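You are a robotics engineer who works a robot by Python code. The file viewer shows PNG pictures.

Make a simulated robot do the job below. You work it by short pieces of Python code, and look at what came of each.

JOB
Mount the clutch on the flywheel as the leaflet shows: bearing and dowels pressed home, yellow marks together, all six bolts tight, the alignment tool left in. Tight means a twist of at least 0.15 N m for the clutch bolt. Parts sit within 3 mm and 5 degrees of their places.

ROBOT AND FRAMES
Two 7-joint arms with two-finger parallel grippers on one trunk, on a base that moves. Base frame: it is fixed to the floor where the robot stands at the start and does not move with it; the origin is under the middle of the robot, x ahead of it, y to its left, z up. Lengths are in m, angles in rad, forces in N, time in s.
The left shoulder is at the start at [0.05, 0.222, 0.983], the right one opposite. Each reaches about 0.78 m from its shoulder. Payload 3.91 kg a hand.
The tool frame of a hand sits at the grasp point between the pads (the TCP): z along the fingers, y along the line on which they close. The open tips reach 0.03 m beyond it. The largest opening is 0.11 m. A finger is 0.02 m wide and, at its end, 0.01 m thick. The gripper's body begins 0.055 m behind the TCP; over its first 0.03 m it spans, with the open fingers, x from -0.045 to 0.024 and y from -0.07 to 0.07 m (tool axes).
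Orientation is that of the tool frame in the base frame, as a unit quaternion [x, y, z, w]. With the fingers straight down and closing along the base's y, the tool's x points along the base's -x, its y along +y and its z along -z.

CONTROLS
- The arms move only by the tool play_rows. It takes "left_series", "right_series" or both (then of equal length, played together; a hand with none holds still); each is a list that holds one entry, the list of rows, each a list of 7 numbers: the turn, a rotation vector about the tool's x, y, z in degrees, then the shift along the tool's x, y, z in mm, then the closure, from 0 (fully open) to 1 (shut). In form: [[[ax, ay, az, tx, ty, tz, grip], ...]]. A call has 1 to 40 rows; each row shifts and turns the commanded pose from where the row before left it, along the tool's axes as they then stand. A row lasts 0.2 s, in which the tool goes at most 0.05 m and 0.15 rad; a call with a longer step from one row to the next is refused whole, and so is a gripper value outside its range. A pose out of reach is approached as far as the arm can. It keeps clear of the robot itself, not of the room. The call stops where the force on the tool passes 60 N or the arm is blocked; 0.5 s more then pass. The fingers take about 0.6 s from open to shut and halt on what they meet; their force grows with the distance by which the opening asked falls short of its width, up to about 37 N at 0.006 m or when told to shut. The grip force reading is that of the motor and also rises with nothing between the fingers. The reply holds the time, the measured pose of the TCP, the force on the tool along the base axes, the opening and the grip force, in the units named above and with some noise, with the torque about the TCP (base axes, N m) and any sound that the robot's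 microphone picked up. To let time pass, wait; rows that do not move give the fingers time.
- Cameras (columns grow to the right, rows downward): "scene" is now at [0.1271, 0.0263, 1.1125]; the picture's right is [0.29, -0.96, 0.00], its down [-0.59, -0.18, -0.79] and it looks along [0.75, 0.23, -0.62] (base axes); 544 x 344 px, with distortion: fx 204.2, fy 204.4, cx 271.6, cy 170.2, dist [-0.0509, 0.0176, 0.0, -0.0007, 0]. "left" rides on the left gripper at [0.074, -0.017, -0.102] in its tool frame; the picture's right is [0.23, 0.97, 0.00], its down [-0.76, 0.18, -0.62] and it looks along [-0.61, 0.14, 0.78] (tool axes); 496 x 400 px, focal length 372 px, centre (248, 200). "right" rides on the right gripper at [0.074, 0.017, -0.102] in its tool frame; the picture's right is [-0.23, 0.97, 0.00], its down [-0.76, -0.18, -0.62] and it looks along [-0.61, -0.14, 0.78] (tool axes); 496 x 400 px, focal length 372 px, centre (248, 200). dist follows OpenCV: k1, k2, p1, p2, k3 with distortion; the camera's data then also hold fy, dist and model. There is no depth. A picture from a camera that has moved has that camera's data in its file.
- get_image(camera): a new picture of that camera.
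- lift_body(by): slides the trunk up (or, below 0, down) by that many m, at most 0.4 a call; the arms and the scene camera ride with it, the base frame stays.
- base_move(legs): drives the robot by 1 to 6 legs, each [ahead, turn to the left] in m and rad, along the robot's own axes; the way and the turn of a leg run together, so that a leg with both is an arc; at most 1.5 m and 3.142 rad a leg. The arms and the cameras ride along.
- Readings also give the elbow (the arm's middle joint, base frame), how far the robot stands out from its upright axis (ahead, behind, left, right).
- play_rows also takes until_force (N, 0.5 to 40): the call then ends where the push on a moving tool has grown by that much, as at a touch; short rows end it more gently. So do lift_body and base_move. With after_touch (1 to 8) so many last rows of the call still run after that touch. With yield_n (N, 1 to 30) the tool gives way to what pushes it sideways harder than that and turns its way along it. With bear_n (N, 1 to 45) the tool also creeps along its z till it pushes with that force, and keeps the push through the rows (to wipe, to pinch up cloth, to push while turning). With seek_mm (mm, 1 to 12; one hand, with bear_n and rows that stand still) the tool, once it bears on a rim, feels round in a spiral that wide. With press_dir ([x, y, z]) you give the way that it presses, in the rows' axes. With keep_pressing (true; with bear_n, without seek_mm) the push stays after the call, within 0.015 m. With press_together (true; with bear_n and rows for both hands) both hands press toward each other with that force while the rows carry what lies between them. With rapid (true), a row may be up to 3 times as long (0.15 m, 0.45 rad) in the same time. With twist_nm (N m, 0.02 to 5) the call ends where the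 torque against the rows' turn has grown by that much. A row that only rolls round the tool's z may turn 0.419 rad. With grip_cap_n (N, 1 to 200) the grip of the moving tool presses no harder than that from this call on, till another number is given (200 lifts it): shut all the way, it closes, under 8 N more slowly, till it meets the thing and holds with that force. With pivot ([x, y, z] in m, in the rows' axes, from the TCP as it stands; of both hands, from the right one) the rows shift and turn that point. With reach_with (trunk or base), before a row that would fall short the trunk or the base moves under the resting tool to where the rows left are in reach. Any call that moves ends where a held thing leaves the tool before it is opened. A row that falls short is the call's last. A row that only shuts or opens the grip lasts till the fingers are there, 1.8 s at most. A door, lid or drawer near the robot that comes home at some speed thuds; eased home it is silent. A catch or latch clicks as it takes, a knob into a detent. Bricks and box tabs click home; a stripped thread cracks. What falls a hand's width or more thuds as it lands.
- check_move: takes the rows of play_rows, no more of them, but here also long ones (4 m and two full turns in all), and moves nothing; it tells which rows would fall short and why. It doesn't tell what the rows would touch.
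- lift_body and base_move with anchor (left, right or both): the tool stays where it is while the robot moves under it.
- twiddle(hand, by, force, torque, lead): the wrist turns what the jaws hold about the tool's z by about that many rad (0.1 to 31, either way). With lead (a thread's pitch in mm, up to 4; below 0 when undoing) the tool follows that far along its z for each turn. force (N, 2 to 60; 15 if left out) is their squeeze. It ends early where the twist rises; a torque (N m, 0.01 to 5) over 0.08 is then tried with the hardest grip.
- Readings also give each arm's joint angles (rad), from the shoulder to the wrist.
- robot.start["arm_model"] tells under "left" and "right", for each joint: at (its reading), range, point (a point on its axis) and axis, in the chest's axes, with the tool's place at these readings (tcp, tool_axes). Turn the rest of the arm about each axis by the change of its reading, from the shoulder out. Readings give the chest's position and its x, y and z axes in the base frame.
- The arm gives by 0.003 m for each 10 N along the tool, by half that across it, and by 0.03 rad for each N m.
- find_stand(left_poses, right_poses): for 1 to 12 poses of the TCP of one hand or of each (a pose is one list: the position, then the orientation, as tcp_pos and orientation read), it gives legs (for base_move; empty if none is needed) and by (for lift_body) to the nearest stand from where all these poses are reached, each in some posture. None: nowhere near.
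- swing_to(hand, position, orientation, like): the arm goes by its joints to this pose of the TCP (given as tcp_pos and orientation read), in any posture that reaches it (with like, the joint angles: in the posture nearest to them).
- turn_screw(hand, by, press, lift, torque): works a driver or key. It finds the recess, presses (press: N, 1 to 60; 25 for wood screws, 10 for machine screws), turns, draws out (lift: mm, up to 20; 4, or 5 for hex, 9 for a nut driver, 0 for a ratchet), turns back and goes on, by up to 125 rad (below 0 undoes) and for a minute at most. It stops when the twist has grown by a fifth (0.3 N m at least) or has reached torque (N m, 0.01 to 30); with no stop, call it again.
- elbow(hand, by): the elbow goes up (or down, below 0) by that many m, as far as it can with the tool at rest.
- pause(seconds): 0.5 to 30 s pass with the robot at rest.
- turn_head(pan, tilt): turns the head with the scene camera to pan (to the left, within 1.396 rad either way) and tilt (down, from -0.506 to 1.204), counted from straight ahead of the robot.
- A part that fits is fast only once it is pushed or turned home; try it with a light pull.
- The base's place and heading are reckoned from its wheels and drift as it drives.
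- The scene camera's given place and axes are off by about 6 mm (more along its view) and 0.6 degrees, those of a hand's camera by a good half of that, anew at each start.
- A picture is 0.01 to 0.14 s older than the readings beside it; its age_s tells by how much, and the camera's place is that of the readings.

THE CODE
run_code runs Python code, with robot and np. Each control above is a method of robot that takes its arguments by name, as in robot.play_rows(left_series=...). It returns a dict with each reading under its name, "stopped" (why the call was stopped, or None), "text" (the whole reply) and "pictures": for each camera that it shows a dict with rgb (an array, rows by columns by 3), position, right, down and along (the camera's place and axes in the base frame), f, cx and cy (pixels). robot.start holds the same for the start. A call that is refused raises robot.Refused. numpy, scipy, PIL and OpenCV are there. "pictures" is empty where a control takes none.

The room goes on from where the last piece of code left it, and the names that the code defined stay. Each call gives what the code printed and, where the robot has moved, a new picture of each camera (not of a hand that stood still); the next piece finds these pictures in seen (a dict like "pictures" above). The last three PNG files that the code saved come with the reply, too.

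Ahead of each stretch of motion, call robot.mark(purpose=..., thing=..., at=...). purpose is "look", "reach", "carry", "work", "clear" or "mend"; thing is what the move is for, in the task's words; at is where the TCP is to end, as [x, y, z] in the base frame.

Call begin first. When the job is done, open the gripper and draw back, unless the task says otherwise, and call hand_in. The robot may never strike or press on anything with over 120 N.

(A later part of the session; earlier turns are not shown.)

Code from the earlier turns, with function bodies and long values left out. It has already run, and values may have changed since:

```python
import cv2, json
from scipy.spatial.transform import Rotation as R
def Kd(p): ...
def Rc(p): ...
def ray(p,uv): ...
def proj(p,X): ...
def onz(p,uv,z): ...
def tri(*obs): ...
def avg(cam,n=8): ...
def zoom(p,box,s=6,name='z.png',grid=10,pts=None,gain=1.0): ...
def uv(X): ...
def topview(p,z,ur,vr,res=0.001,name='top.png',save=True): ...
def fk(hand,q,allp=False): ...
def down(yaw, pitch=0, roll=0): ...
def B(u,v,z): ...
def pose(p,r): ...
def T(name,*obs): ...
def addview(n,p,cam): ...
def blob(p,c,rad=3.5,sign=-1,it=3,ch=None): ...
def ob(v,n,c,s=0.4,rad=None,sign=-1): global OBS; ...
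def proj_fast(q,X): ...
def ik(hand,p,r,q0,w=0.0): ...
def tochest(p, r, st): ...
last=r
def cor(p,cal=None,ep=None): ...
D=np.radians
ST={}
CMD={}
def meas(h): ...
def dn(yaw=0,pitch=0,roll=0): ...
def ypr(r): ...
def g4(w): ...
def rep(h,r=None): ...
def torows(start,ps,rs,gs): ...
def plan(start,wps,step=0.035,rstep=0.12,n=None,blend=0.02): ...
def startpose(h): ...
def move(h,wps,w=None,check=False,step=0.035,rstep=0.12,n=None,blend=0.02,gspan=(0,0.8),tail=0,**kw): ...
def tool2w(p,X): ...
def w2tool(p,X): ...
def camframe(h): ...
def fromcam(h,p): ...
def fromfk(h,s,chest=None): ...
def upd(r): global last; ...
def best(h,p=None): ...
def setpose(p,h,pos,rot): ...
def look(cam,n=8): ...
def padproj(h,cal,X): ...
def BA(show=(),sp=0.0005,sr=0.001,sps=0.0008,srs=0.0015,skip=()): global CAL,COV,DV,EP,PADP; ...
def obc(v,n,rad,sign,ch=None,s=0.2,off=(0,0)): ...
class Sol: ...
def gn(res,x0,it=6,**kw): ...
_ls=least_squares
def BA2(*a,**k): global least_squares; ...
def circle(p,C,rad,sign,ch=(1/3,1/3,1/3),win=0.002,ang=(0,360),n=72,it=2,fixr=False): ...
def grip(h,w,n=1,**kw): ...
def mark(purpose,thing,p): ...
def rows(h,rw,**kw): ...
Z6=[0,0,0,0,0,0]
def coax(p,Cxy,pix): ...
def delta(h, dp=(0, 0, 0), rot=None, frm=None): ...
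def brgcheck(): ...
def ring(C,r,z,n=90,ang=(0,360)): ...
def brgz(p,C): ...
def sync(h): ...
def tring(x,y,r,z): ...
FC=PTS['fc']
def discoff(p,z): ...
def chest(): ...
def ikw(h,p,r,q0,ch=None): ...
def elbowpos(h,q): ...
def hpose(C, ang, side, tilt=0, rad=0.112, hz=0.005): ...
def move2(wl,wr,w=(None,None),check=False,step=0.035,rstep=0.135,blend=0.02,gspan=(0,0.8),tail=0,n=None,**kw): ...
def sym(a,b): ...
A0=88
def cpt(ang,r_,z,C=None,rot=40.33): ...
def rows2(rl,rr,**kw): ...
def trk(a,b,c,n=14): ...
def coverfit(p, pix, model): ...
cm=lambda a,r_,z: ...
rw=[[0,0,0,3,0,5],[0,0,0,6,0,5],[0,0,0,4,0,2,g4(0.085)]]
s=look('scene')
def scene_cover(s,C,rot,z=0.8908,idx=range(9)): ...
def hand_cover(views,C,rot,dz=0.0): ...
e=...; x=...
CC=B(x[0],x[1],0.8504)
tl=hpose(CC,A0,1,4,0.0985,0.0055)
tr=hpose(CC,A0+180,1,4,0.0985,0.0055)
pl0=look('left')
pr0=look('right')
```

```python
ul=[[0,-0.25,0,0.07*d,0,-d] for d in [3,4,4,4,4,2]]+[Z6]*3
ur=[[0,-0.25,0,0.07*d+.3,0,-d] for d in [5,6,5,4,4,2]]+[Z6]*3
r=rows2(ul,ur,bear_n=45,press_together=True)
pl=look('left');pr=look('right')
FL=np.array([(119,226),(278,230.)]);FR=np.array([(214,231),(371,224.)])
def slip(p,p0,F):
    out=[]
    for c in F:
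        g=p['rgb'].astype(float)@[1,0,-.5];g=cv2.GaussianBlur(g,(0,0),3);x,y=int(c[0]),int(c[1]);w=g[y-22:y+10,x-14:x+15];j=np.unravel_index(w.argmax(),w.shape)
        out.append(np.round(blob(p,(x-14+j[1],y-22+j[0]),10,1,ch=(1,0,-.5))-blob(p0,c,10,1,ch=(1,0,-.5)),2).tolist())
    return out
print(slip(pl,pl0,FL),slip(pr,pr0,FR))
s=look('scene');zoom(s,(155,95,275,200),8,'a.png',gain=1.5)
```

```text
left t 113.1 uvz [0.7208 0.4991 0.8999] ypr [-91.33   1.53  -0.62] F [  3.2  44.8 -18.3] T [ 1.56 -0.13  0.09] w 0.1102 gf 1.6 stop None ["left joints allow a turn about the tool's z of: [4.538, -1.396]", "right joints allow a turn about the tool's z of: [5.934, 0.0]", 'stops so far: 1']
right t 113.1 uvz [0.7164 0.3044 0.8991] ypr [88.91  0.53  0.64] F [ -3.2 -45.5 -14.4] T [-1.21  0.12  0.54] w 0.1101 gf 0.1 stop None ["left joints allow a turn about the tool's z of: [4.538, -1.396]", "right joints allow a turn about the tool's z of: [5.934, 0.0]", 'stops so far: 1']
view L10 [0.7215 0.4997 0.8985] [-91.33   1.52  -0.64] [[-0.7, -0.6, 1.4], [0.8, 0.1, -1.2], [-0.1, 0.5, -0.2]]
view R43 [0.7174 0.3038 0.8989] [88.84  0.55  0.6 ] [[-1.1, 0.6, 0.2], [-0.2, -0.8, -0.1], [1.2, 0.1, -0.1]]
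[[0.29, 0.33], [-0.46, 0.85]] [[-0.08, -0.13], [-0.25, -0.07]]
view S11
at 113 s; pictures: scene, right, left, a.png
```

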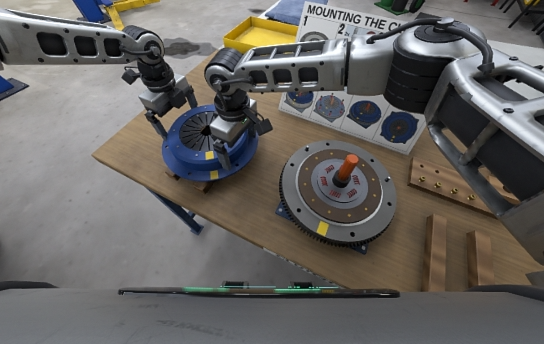

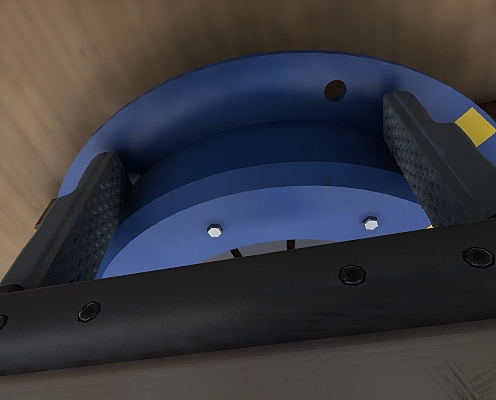

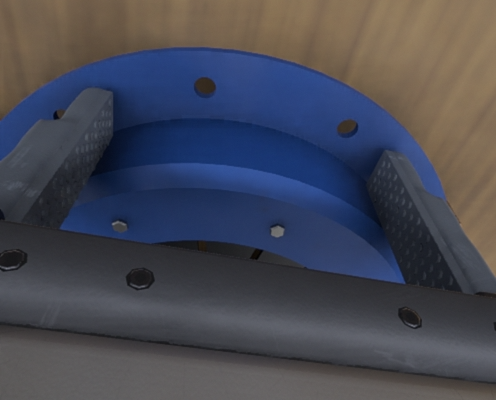

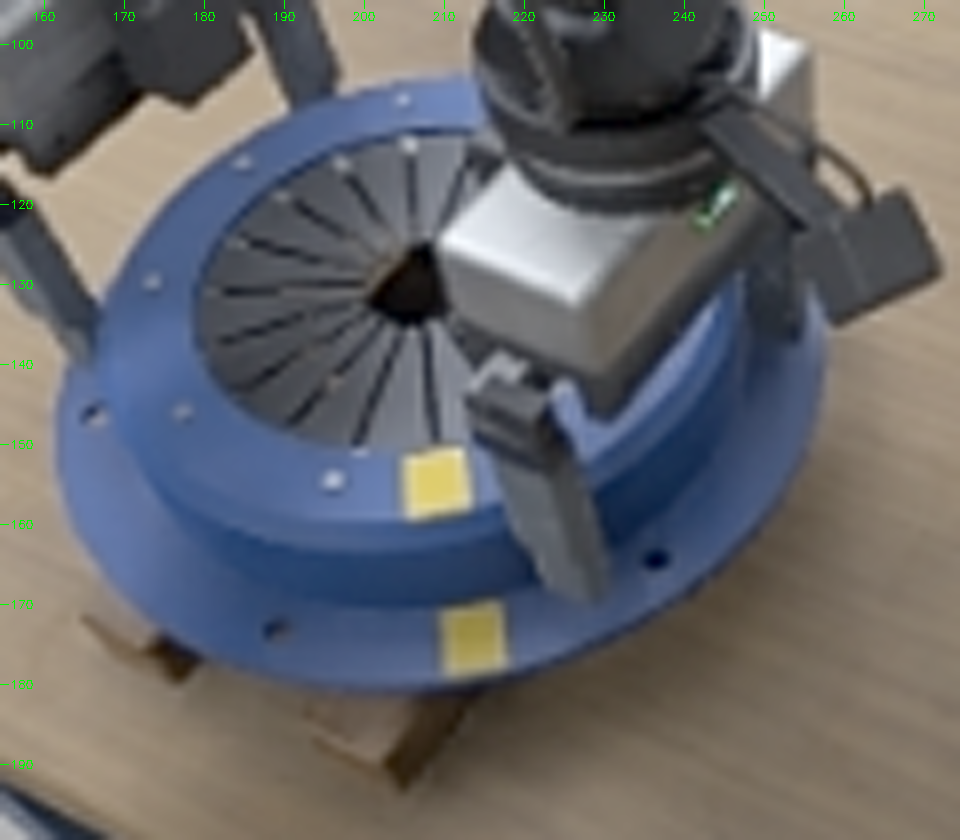

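```python
CM={'left':(B(0.7223,0.4801,0.9078),dn(-92,5.5)),'right':(B(0.7165,0.317,0.9128),dn(88,5.5))}
def carry_rows(C,wps,step=0.02,rstep=0.04,blend=0.03,n=None):
    # wps: (shift, turn in degrees about the vertical through the cover's middle C)
    ps,rs=plan((C,R.identity()),[(C+np.array(d),R.from_euler('z',a,degrees=True) if np.isscalar(a) else a) for d,a in wps],step,rstep,n,blend)
    out={};end={}
    for h in CM:
        p0,r0=CM[h];P=[p+r_.apply(p0-C) for p,r_ in zip(ps,rs)];Q=[r_*r0 for r_ in rs]
        out[h]=torows(CM[h],P,Q,[0]*len(P));end[h]=(P[-1],Q[-1])
    return out,end
Cn=B(0.7194,0.4015,0.87);c0,_=chest()
Ct=c0+R.from_euler('z',0.36).apply(FC-c0);dl=Ct-Cn;dl[2]=0.142;print(uv(dl))
rw,end=carry_rows(Cn,[([0,0,0.05],0),(dl*[.45,.45,.97],-8),(dl,-18)])
print(len(rw['left']),robot.check_move(left_series=[rw['left']],right_series=[rw['right']])['text'])
```

```text
[-0.0114 -0.2226  0.142 ]
17 every row is in reach
at 113 s; pictures: scene
```

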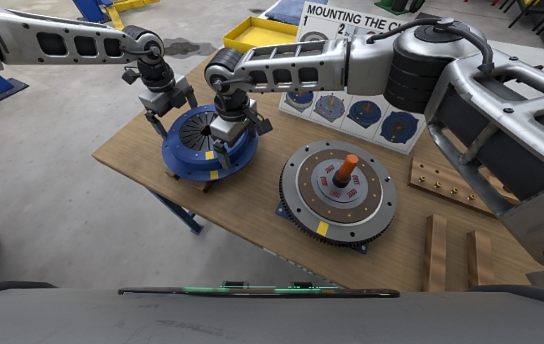

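```python
d1=dl*[.35,.35,.95]
rw,end=carry_rows(Cn,[([0,0,0.05],0),(d1,-6)],step=0.015)
r=rows2(rw['left'],rw['right'],bear_n=45,press_together=True);CM=end;Cn=Cn+d1
pl=look('left');pr=look('right');print(slip(pl,pl0,FL),slip(pr,pr0,FR))
```

```text
left t 116.2 uvz [0.728  0.4217 1.0326] ypr [-97.47   2.53  -0.67] F [  5.7  40.3 -16.2] T [ 1.39 -0.16 -0.01] w 0.1102 gf 2.2 stop None ["left joints allow a turn about the tool's z of: [4.712, -1.396]", "right joints allow a turn about the tool's z of: [6.283, -0.349]", 'stops so far: 1']
right t 116.2 uvz [0.7039 0.2258 1.0341] ypr [82.58  0.69  0.24] F [ -5.9 -40.2 -16.2] T [-1.37  0.14  0.24] w 0.1101 gf 0.2 stop None ["left joints allow a turn about the tool's z of: [4.712, -1.396]", "right joints allow a turn about the tool's z of: [6.283, -0.349]", 'stops so far: 1']
view L11 [0.728  0.4219 1.0323] [-97.51   2.48  -0.71] [[-0.0, -0.2, 0.3], [-0.5, 0.5, -0.6], [0.5, -0.4, 0.4]]
view R44 [0.7033 0.2262 1.0346] [82.61  0.64  0.24] [[0.5, -0.5, -0.5], [-0.9, -0.4, 0.3], [0.3, 0.9, 0.2]]
[[0.79, 0.5], [-0.8, 0.99]] [[-0.44, -0.67], [-1.2, -0.04]]
at 116 s; pictures: scene, right, left
```

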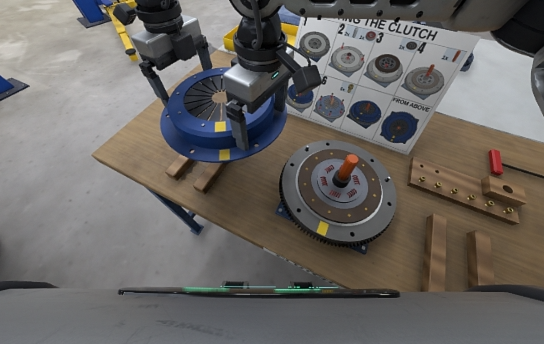

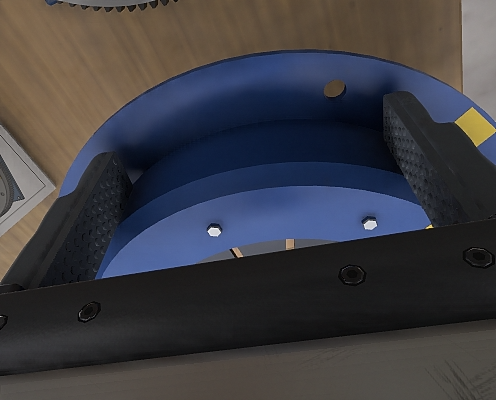

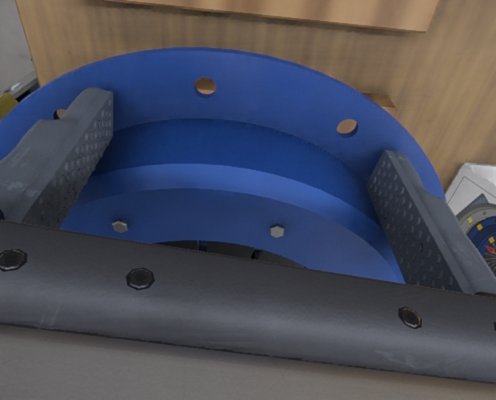

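```python
d2=dl-d1
rw,end=carry_rows(Cn,[(d2,-12)],step=0.015)
r=rows2(rw['left']+[Z6]*2,rw['right']+[Z6]*2,bear_n=45,press_together=True);CM=end;Cn=Cn+d2
pl=look('left');pr=look('right');print(slip(pl,pl0,FL),slip(pr,pr0,FR));print(ST['left_joint angles'],ST['right_joint angles'])
```

```text
left t 119.3 uvz [0.74   0.272  1.0415] ypr [-109.27    2.17   -0.63] F [ 14.1  40.5 -17.9] T [ 1.35 -0.43  0.  ] w 0.1101 gf 2.1 stop None ["left joints allow a turn about the tool's z of: [4.887, -1.571]", "right joints allow a turn about the tool's z of: [5.934, -0.698]", 'stops so far: 1']
right t 119.3 uvz [0.675  0.0863 1.0434] ypr [70.47  0.9   0.22] F [-14.  -40.3 -14.1] T [-1.28  0.41  0.02] w 0.11 gf 0.0 stop None ["left joints allow a turn about the tool's z of: [4.887, -1.571]", "right joints allow a turn about the tool's z of: [5.934, -0.698]", 'stops so far: 1']
view L12 [0.7392 0.2717 1.0414] [-109.21    2.14   -0.66] [[0.8, 0.3, 0.1], [-1.1, 0.1, -0.1], [0.3, -0.4, -0.0]]
view R45 [0.6745 0.0862 1.0436] [70.46  0.8   0.25] [[0.5, 0.1, -0.2], [-0.4, 0.1, 0.8], [-0.1, -0.2, -0.6]]
[[7.76, 10.99], [7.17, 9.92]] [[-12.54, 9.62], [17.55, -10.55]]
[1.96, 0.311, -1.915, 1.583, -1.155, 1.358, 1.943] [1.791, 0.668, -1.585, 2.274, -1.37, 1.539, -2.316]
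at 119 s; pictures: scene, right, left
```

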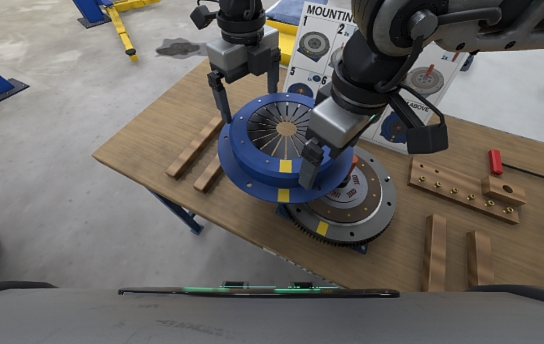

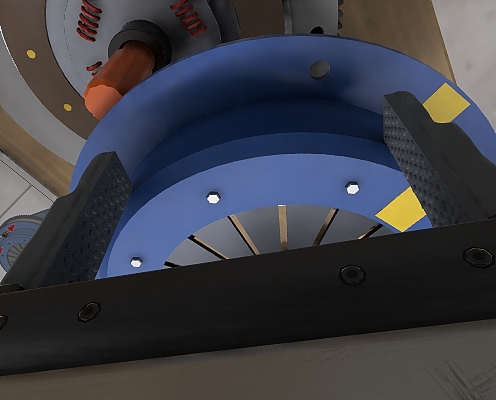

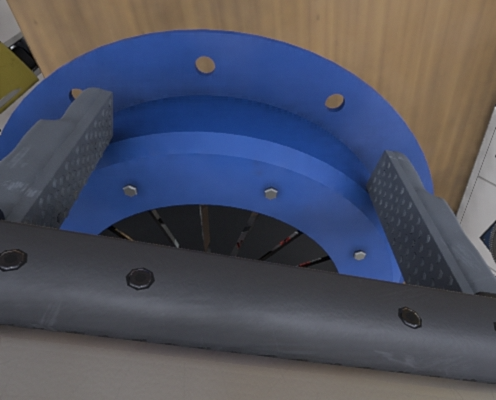

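```python
def rivfit(views):
    # cover pose from rivets and holes: model frame has z=0 at the flange top, angle 180 = yellow mark
    pts=[];
    for p,items in views:
        for kind,a,c in items:
            if kind=='r': c=blob(p,c,10,1,ch=(1,0,-.5));m=B(.0853*np.cos(D(a)),.0853*np.sin(D(a)),0.0404)
            else: m=B(.117*np.cos(D(a)),.117*np.sin(D(a)),0)
            pts.append((cor(p),m,np.array(c,float)))
    def f(x): return np.concatenate([proj_fast(q,(x[:3]+(R.from_rotvec(B(x[3],x[4],0))*R.from_euler('z',x[5])).apply(m))[None])[0]-c for q,m,c in pts])
    mid=np.mean([p['tcp'][0] for p,_ in views if 'tcp' in p],0)
    s=_ls(f,np.r_[mid-[0,0,.04],0,0,D(20)],loss='soft_l1');print('cover',uv(s.x[:3]),'tilt',np.degrees(s.x[3:5]).round(2),'rot',np.degrees(s.x[5]).round(2),'res',np.round(s.fun,1))
    Rm=R.from_rotvec(B(s.x[3],s.x[4],0))*R.from_euler('z',s.x[5])
    for p,_ in views:
        if 'tcp' in p:
            T_=Rm.inv().apply(tool2w(p,[[-.01,-.0555,.03],[-.01,.0555,.03]])-s.x[:3]);print('  ',p['name'],'tips r',np.hypot(T_[:,0],T_[:,1]).round(4),'z',T_[:,2].round(4))
    return s.x[:3],Rm
rivfit([(L11,[('r',80,(120,226)),('r',40,(277,231)),('h',60,(205,86)),('h',30,(346.5,127))]),(R44,[('r',240,(214,230)),('r',200,(370,224)),('h',210,(334.5,88.5))])])
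rivfit([(L12,[('r',80,(130,190)),('r',40,(271,192)),('r',0,(360,255)),('h',60,(205,65)),('h',30,(334.5,101.5))]),(R45,[('r',240,(213,198)),('r',200,(352,188)),('r',280,(136,263)),('h',210,(319,69))])])
for p,pix in [(R38,[(300,196.3),(200,215.5),(155,238.5),(355,199)]),(R38,[(300,218.8),(200,239),(150,266),(365,222.8)]),(R38,[(300,152.5),(200,173.5),(168,191),(342,155)]),(R38,[(300,93.3),(200,112),(400,108),(100,172)])]:
    print(coax(p,B(0.7195,0.3985,0),pix))
zoom(L12,(40,10,440,280),3.2,'a.png',gain=1.6,grid=20);zoom(R45,(50,10,496,280),2.9,'b.png',gain=1.6,grid=20)
s=look('scene');zoom(s,(195,60,375,220),6,'c.png',gain=1.5)
print(last['text'])
```

```text
cover [0.7152 0.3238 0.9973] tilt [-0.26  0.6 ] rot 33.69 res [-0.2 -0.2  0.2 -0.9 -0.3  0.9  0.1  0.6 -0.1 -0.3  0.1 -0.3  0.   2. ]
   L11 tips r [0.1041 0.1034] z [0.0061 0.0058]
   R44 tips r [0.1043 0.1037] z [0.0072 0.0065]
cover [0.7066 0.1787 0.9857] tilt [-0.33  0.42] rot 22.98 res [-0.6 -0.3  0.4 -0.5  0.6 -0.2 -0.3  0.4 -0.   0.5 -0.1 -0.2  0.3 -0.6 -0.6  0.   0.2  0.9]
   L12 tips r [0.1037 0.1033] z [0.0272 0.0264]
   R45 tips r [0.104  0.1035] z [0.0274 0.0273]
(array([0.8786, 0.1012]), array([-0.05, -0.04, -0.02,  0.11]))
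(array([0.8853, 0.0954]), array([ 0.02, -0.32,  0.01,  0.29]))
(array([0.8494, 0.1034]), array([-0.05, -0.14,  0.  ,  0.19]))
(array([0.8533, 0.1322]), array([ 0.4 , -0.01, -0.62,  0.23]))
view S12
clock: 119.3
left_tcp_pos: [0.5778, 0.5364, 1.0415]
left_orientation: [0.686, 0.728, -0.017, 0.01]
left_ft_force: [-2.6, 42.8, -17.9]
left_mean force: [-2.29, 38.3, -16.97]
left_torque: [1.41, 0.12, 0.0]
left_gripper_width: 0.1101
left_grasp_force: 2.1
left_joint angles: [1.96, 0.311, -1.915, 1.583, -1.155, 1.358, 1.943]
left_elbow: [0.3058, 0.6135, 1.2852]
right_tcp_pos: [0.5895, 0.34, 1.0434]
right_orientation: [0.726, -0.687, -0.007, -0.004]
right_ft_force: [2.6, -42.6, -14.1]
right_mean force: [1.82, -38.71, -15.5]
right_torque: [-1.34, -0.12, 0.02]
right_gripper_width: 0.11
right_grasp_force: 0.0
right_joint angles: [1.791, 0.668, -1.585, 2.274, -1.37, 1.539, -2.316]
right_elbow: [0.7949, 0.1369, 1.2357]
left joints allow a turn about the tool's z of: [4.887, -1.571]
right joints allow a turn about the tool's z of: [5.934, -0.698]
trunk travel left (down, up): [-0.424, 0.059]
robot x, y, heading: [0.3138, 0.1798, 0.847]
stands out: [0.509, 0.293, 0.361, 0.449]
chest position: [0.3146, 0.1789, 1.1812]
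chest axes: [[0.6611, 0.7503, -0.0021], [-0.7503, 0.6611, 0.0002], [0.0015, 0.0014, 1.0]]
head pan, tilt: [0.002, 1.0]
stops so far: 1
at 119 s; pictures: a.png, b.png, c.png
```

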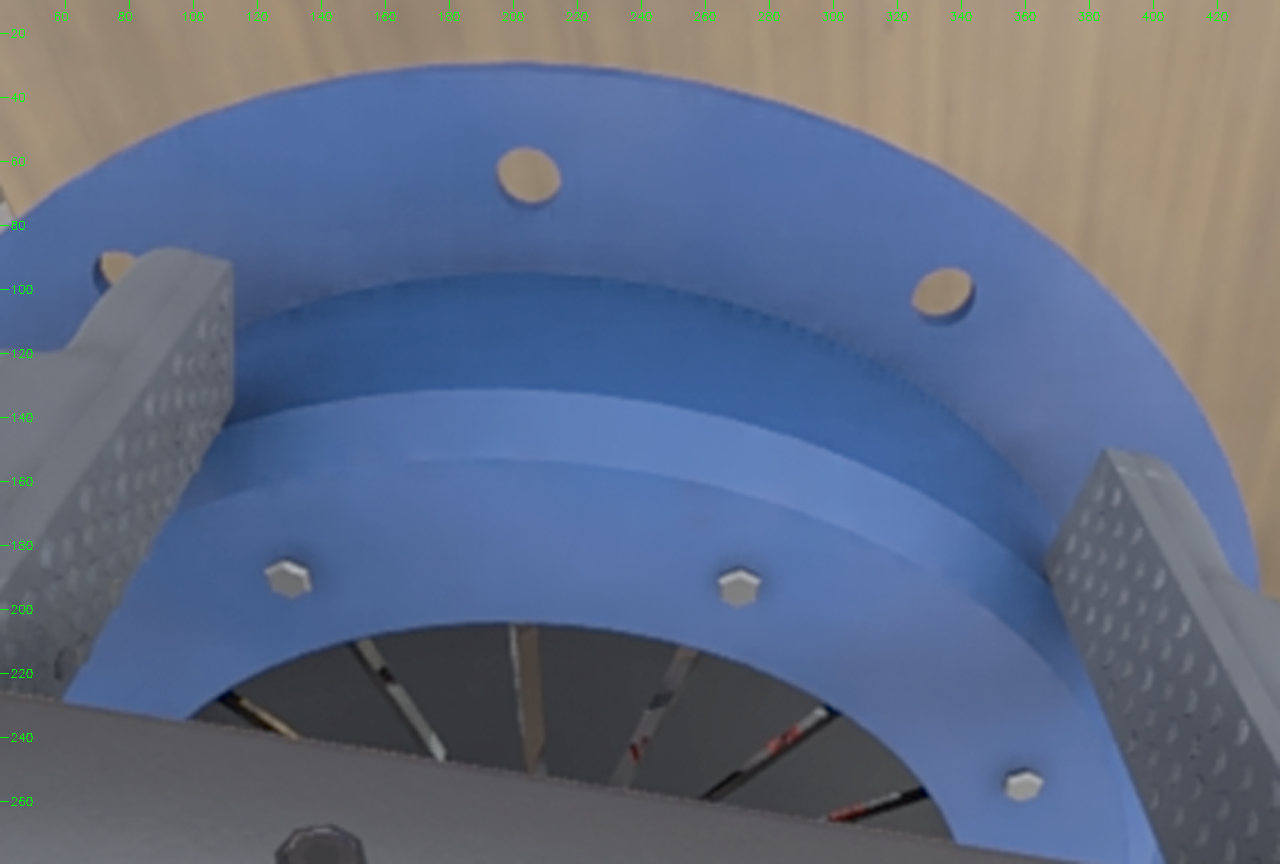

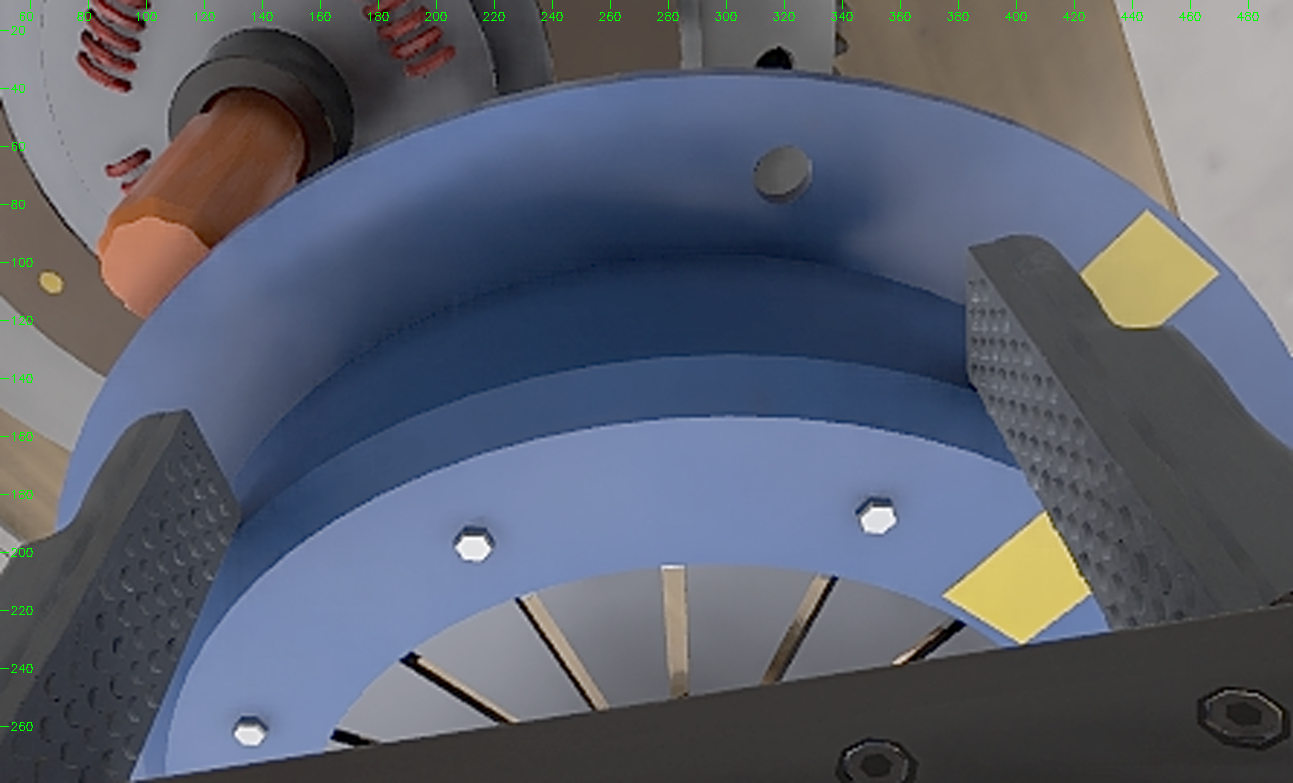

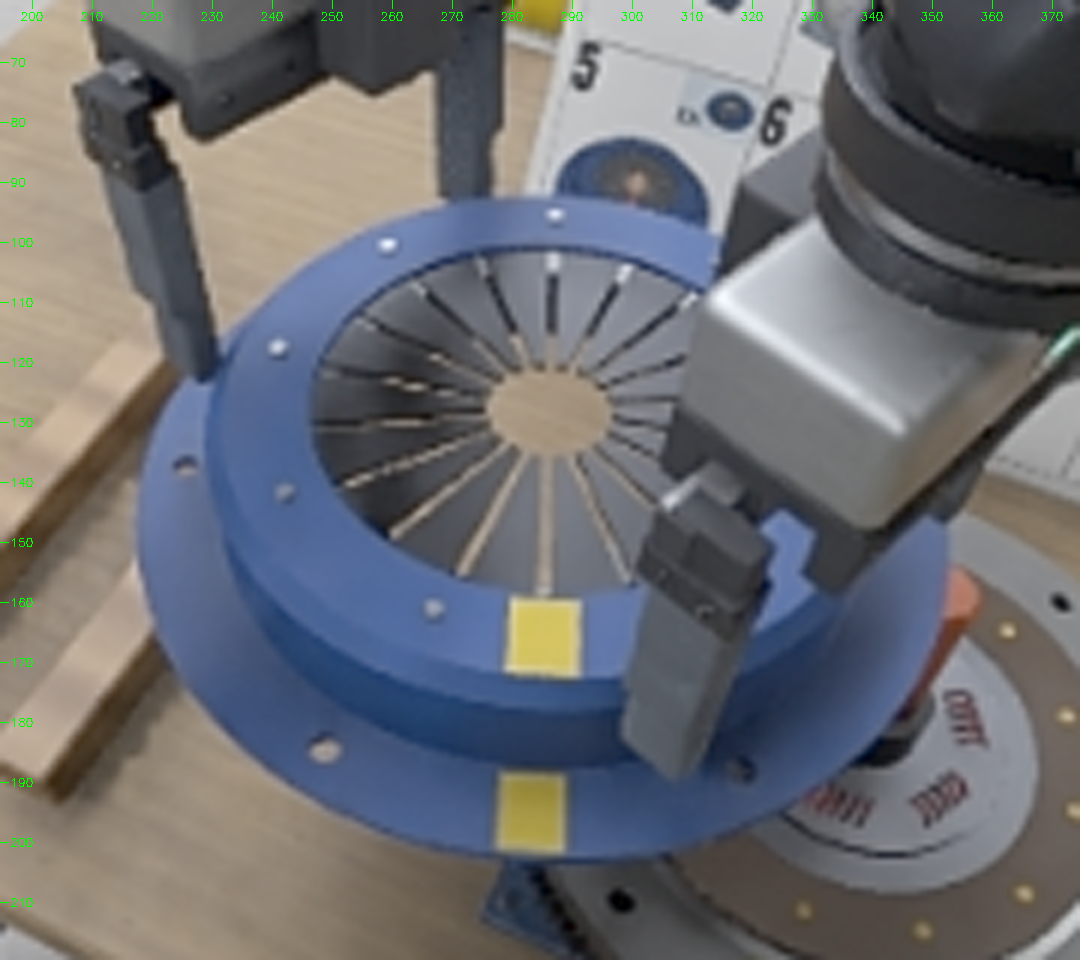

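```python
q=cor(R45);d=ray(q,(103.5,101.5));t_=((FC-q['position'])[:2]@d[:2])/(d[:2]@d[:2]);top=q['position']+t_*d;print('tool top',uv(top))
Cc=B(0.7066,0.1787,0);c0=B(0.356,0.0435,0)
ang=np.arctan2(*(FC-c0)[1::-1])-np.arctan2(*(Cc-c0)[1::-1]);print(ang,np.linalg.norm((FC-c0)[:2]),np.linalg.norm((Cc-c0)[:2]))
if top[2]<0.979:
    h0=ST['robot x, y, heading'][2]
    r=robot.base_move(legs=[[0,float(ang)]]);upd(r);print(r['robot x, y, heading']);rep('left');rep('right')
    pl=look('left');pr=look('right');s=look('scene')
    FL=np.array([(130,190),(271,192.)]);FR=np.array([(213,198),(352,188.)])
    print(slip(pl,L12,FL),slip(pr,R45,FR))
    zoom(s,(195,60,375,240),6,'c.png',gain=1.5)
```

```text
tool top [0.7328 0.0467 0.9764]
-0.3573228462558017 0.37657144567246725 0.3757650861908275
[0.3128, 0.1772, 0.49]
left t 121.1 uvz [0.7957 0.122  1.0407] ypr [-130.08    2.14   -0.57] F [ 27.5  31.4 -17.6] T [ 1.18 -0.87  0.06] w 0.1101 gf 2.1 stop None ['stops so far: 1']
right t 121.1 uvz [ 0.6705 -0.0281  1.0435] ypr [49.9   0.64  0.1 ] F [-28.3 -32.2 -15.1] T [-1.08  0.82  0.04] w 0.1101 gf 0.1 stop None ['stops so far: 1']
view L13 [0.7954 0.1225 1.0409] [-129.92    2.16   -0.57] [[0.3, -0.5, -0.2], [-0.1, 0.5, 0.3], [-0.3, -0.0, -0.1]]
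view R46 [ 0.6696 -0.0284  1.0432] [49.81  0.64  0.18] [[0.8, 0.3, 0.3], [-0.1, -0.2, -0.4], [-0.8, -0.2, 0.1]]
view S13
[[-0.28, 0.18], [0.11, -0.52]] [[0.03, -0.04], [-0.0, -0.16]]
at 121 s; pictures: scene, right, left, c.png
```

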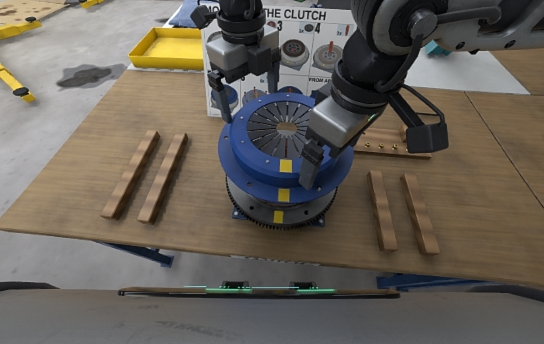

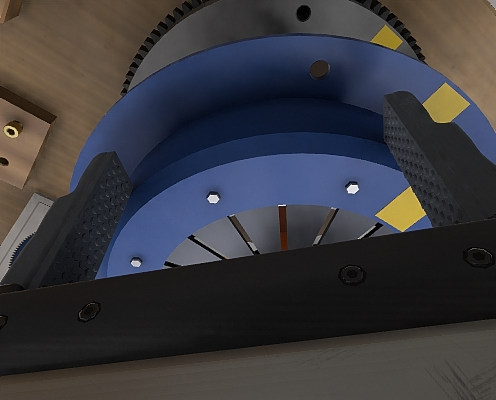

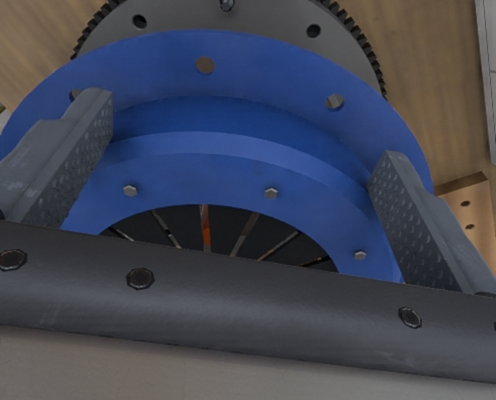

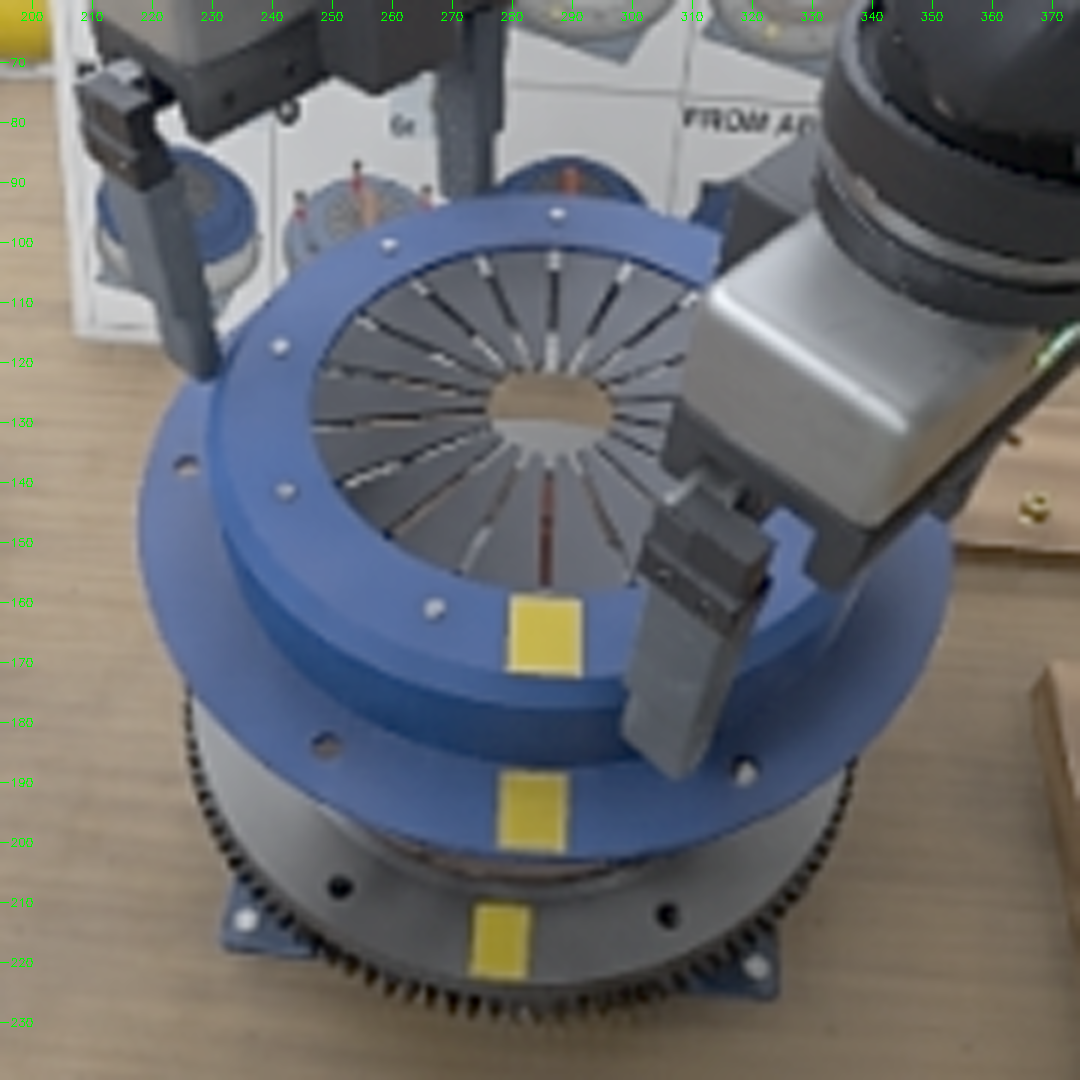

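```python
LI=[('r',80,(130,190)),('r',40,(271,192)),('r',0,(360,255)),('h',60,(205,64.5)),('h',30,(334.5,101.7))]
RI=[('r',240,(213,198)),('r',200,(352,188)),('r',280,(136,263)),('h',210,(319.3,69.5))]
def flyfit(views,x0=None):
    X=[];M=[]
    for p,angs in views:
        for a in angs:
            P=FC+B(.117*np.cos(D(a+.35)),.117*np.sin(D(a+.35)),0);q=cor(p);c=proj(q,P)
            if p['cam']=='scene': Pm=onz(q,blob(p,c,3),FC[2])
            else: Pm=circle(p,P,0.0044,1,win=.003,it=3)[0]
            X.append(uv(Pm)[:2]);M.append(a)
    X=np.array(X);M=np.array(M)
    f=lambda x:(np.c_[x[0]+.117*np.cos(D(M+x[2])),x[1]+.117*np.sin(D(M+x[2]))]-X).ravel()*1000
    o=_ls(f,[*uv(FC)[:2],0.35],loss='cauchy',f_scale=.7);print('flywheel',o.x,np.round(o.fun,1));return o.x
Cv,Rv=rivfit([(pl,LI),(pr,RI)])
fx=flyfit([(pl,[30,90]),(pr,[210]),(s,[150,210])])
print(uv(FC))
```

```text
cover [0.7322 0.0468 0.9851] tilt [-0.19  0.48] rot 2.36 res [-0.2 -0.4  0.3 -0.2  0.7 -0.2 -0.5  0.9 -0.   0.   0.  -0.2  0.4 -0.5 -0.3  0.1 -0.   0.5]
   L13 tips r [0.1037 0.1031] z [0.0272 0.0265]
   R46 tips r [0.1041 0.1035] z [0.0275 0.0274]
flywheel [0.7318 0.0483 0.5092] [-0.1 -0.1 -0.4  0.   0.1 -0.   0.5  0.4 -0.1 -0.2]
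[0.7325 0.0475 0.8781]
at 121 s; pictures: none, as the robot has not moved
```

```python
Z=R.from_euler('z',-0.358);CM={h:(Cv*[1,1,0]+Z.apply(CM[h][0]-Cn*[1,1,0]),Z*CM[h][1]) for h in CM};Cn=Cv.copy()
def creep(d,turn,n,inward=0.0,dz=(0,0),**kw):
    global CM,Cn
    rw,end=carry_rows(Cn,[(d,turn)],n=n)
    for h,z in zip(['left','right'],dz):
        for x in rw[h]: x[3]-=inward/n;x[5]+=(0.096*inward-z)/n
    r=rows2(rw['left'],rw['right'],**kw);CM=end;Cn=Cn+d
    u_=meas('left')[0]-meas('right')[0];u_/=np.linalg.norm(u_);sq=(np.array(ST['left_ft_force'])-np.array(ST['right_ft_force']))@u_/2;print('squeeze',sq);return sq
sq=creep(B(-0.0004,0.0015,-0.02),-1.85,9,inward=1.0)
pl=look('left');pr=look('right');s=look('scene');print(slip(pl,L12,FL),slip(pr,R45,FR))
Cv,Rv=rivfit([(pl,LI),(pr,RI)]);fx=flyfit([(pl,[30,90]),(pr,[210]),(s,[150,210])])
```

```text
left t 123.4 uvz [0.7965 0.1221 1.0216] ypr [-131.9     1.99   -0.57] F [ 29.1  32.3 -18. ] T [ 1.1  -0.99  0.1 ] w 0.1102 gf 2.1 stop None ["left joints allow a turn about the tool's z of: [4.887, -1.571]", "right joints allow a turn about the tool's z of: [5.236, -0.698]", 'stops so far: 1']
right t 123.4 uvz [ 0.6662 -0.0242  1.0246] ypr [47.77  0.55  0.18] F [-29.1 -31.6 -15.8] T [-1.    0.87 -0.09] w 0.1101 gf 0.7 stop None ["left joints allow a turn about the tool's z of: [4.887, -1.571]", "right joints allow a turn about the tool's z of: [5.236, -0.698]", 'stops so far: 1']
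squeeze 43.23147387998152
view L14 [0.7971 0.122  1.0219] [-131.85    1.95   -0.55] [[-0.5, 0.1, -0.3], [0.6, 0.3, 0.1], [-0.1, -0.4, 0.2]]
view R47 [ 0.666  -0.0244  1.024 ] [47.8   0.5   0.22] [[0.3, 0.2, 0.6], [0.1, -0.2, 0.0], [-0.3, -0.1, -0.6]]
view S14
[[-0.22, -0.15], [0.03, -0.66]] [[-0.1, -0.18], [-0.04, -0.29]]
cover [0.7313 0.0487 0.9658] tilt [-0.1   0.45] rot 0.33 res [-0.1 -0.3  0.4 -0.3  0.4  0.  -0.3  0.9 -0.3  0.2  0.2 -0.2  0.2 -0.4 -0.2 -0.1 -0.2  1. ]
   L14 tips r [0.1037 0.1033] z [0.0274 0.0268]
   R47 tips r [0.1042 0.1037] z [0.0278 0.0277]
flywheel [0.7314 0.0483 0.5199] [-0.3 -0.1  0.   0.3  0.5 -0.   0.3  0.1 -1.1 -0.2]
at 123 s; pictures: scene, right, left
```

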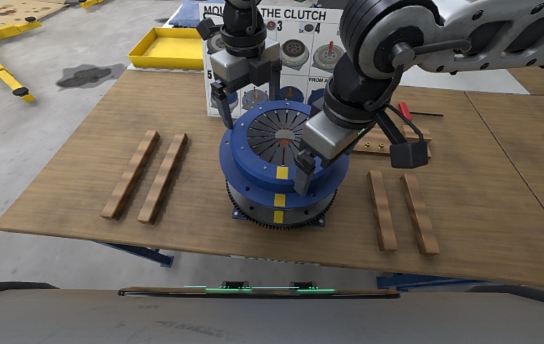

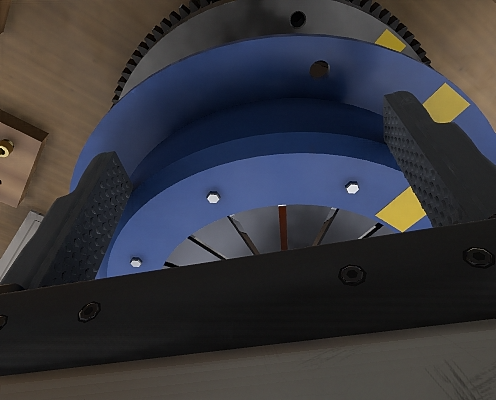

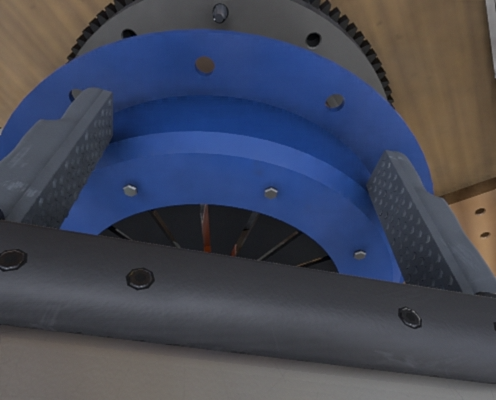

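```python
sq=creep(B(0.0001,-0.0003,-0.064),0.15,17,inward=2.0)
pl=look('left');pr=look('right');s=look('scene');print(slip(pl,L12,FL),slip(pr,R45,FR))
Cv,Rv=rivfit([(pl,LI),(pr,RI)])
FCn=B(0.7316,0.0483,0.8781)
def fpt(a,r_=.117,z=0): return FCn+B(r_*np.cos(D(a+.51)),r_*np.sin(D(a+.51)),z)
zoom(pl,(130,0,280,100),8,'a.png',gain=1.6,pts=proj(cor(pl),np.array([fpt(60),fpt(60,z=.014)]+[fpt(a,.1325) for a in range(30,90,2)])))
zoom(pr,(250,0,496,130),5,'b.png',gain=1.6,pts=proj(cor(pr),np.array([fpt(210),fpt(180)]+[fpt(a,.1325) for a in range(170,260,2)])))
zoom(s,(215,105,355,235),8,'c.png',gain=1.5)
```

```text
left t 127.2 uvz [0.7957 0.122  0.9597] ypr [-131.9     1.67   -0.62] F [ 31.2  33.9 -16.7] T [ 1.2  -0.97  0.1 ] w 0.1102 gf 2.0 stop None ["left joints allow a turn about the tool's z of: [4.887, -1.396]", "right joints allow a turn about the tool's z of: [5.236, -0.698]", 'stops so far: 1']
right t 127.2 uvz [ 0.6655 -0.0238  0.9596] ypr [47.77  0.23  0.12] F [-31.1 -33.6 -15.2] T [-1.06  0.84  0.03] w 0.1101 gf 0.0 stop None ["left joints allow a turn about the tool's z of: [4.887, -1.396]", "right joints allow a turn about the tool's z of: [5.236, -0.698]", 'stops so far: 1']
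squeeze 45.91127377113607
view L15 [0.7959 0.122  0.9586] [-131.85    1.62   -0.64] [[-0.1, 0.0, 1.1], [0.2, -0.1, -0.1], [-0.1, 0.0, -0.9]]
view R48 [ 0.6656 -0.0238  0.9588] [47.75  0.29  0.22] [[-0.0, 0.0, 0.8], [0.2, -0.0, -0.6], [-0.2, -0.0, -0.2]]
view S15
[[-0.24, -0.23], [0.19, -0.85]] [[-0.19, -0.42], [-0.09, -0.44]]
cover [0.7304 0.0491 0.9018] tilt [0.33 0.22] rot 0.38 res [-0.2 -0.2  0.4 -0.1  0.7 -0.2 -0.4  0.6 -0.  -0.2 -0.1 -0.4  0.8 -0.6 -0.7  0.3  0.1  0.5]
   L15 tips r [0.1036 0.1031] z [0.0272 0.0267]
   R48 tips r [0.1039 0.1031] z [0.0273 0.027 ]
at 127 s; pictures: scene, right, left, a.png, b.png, c.png
```

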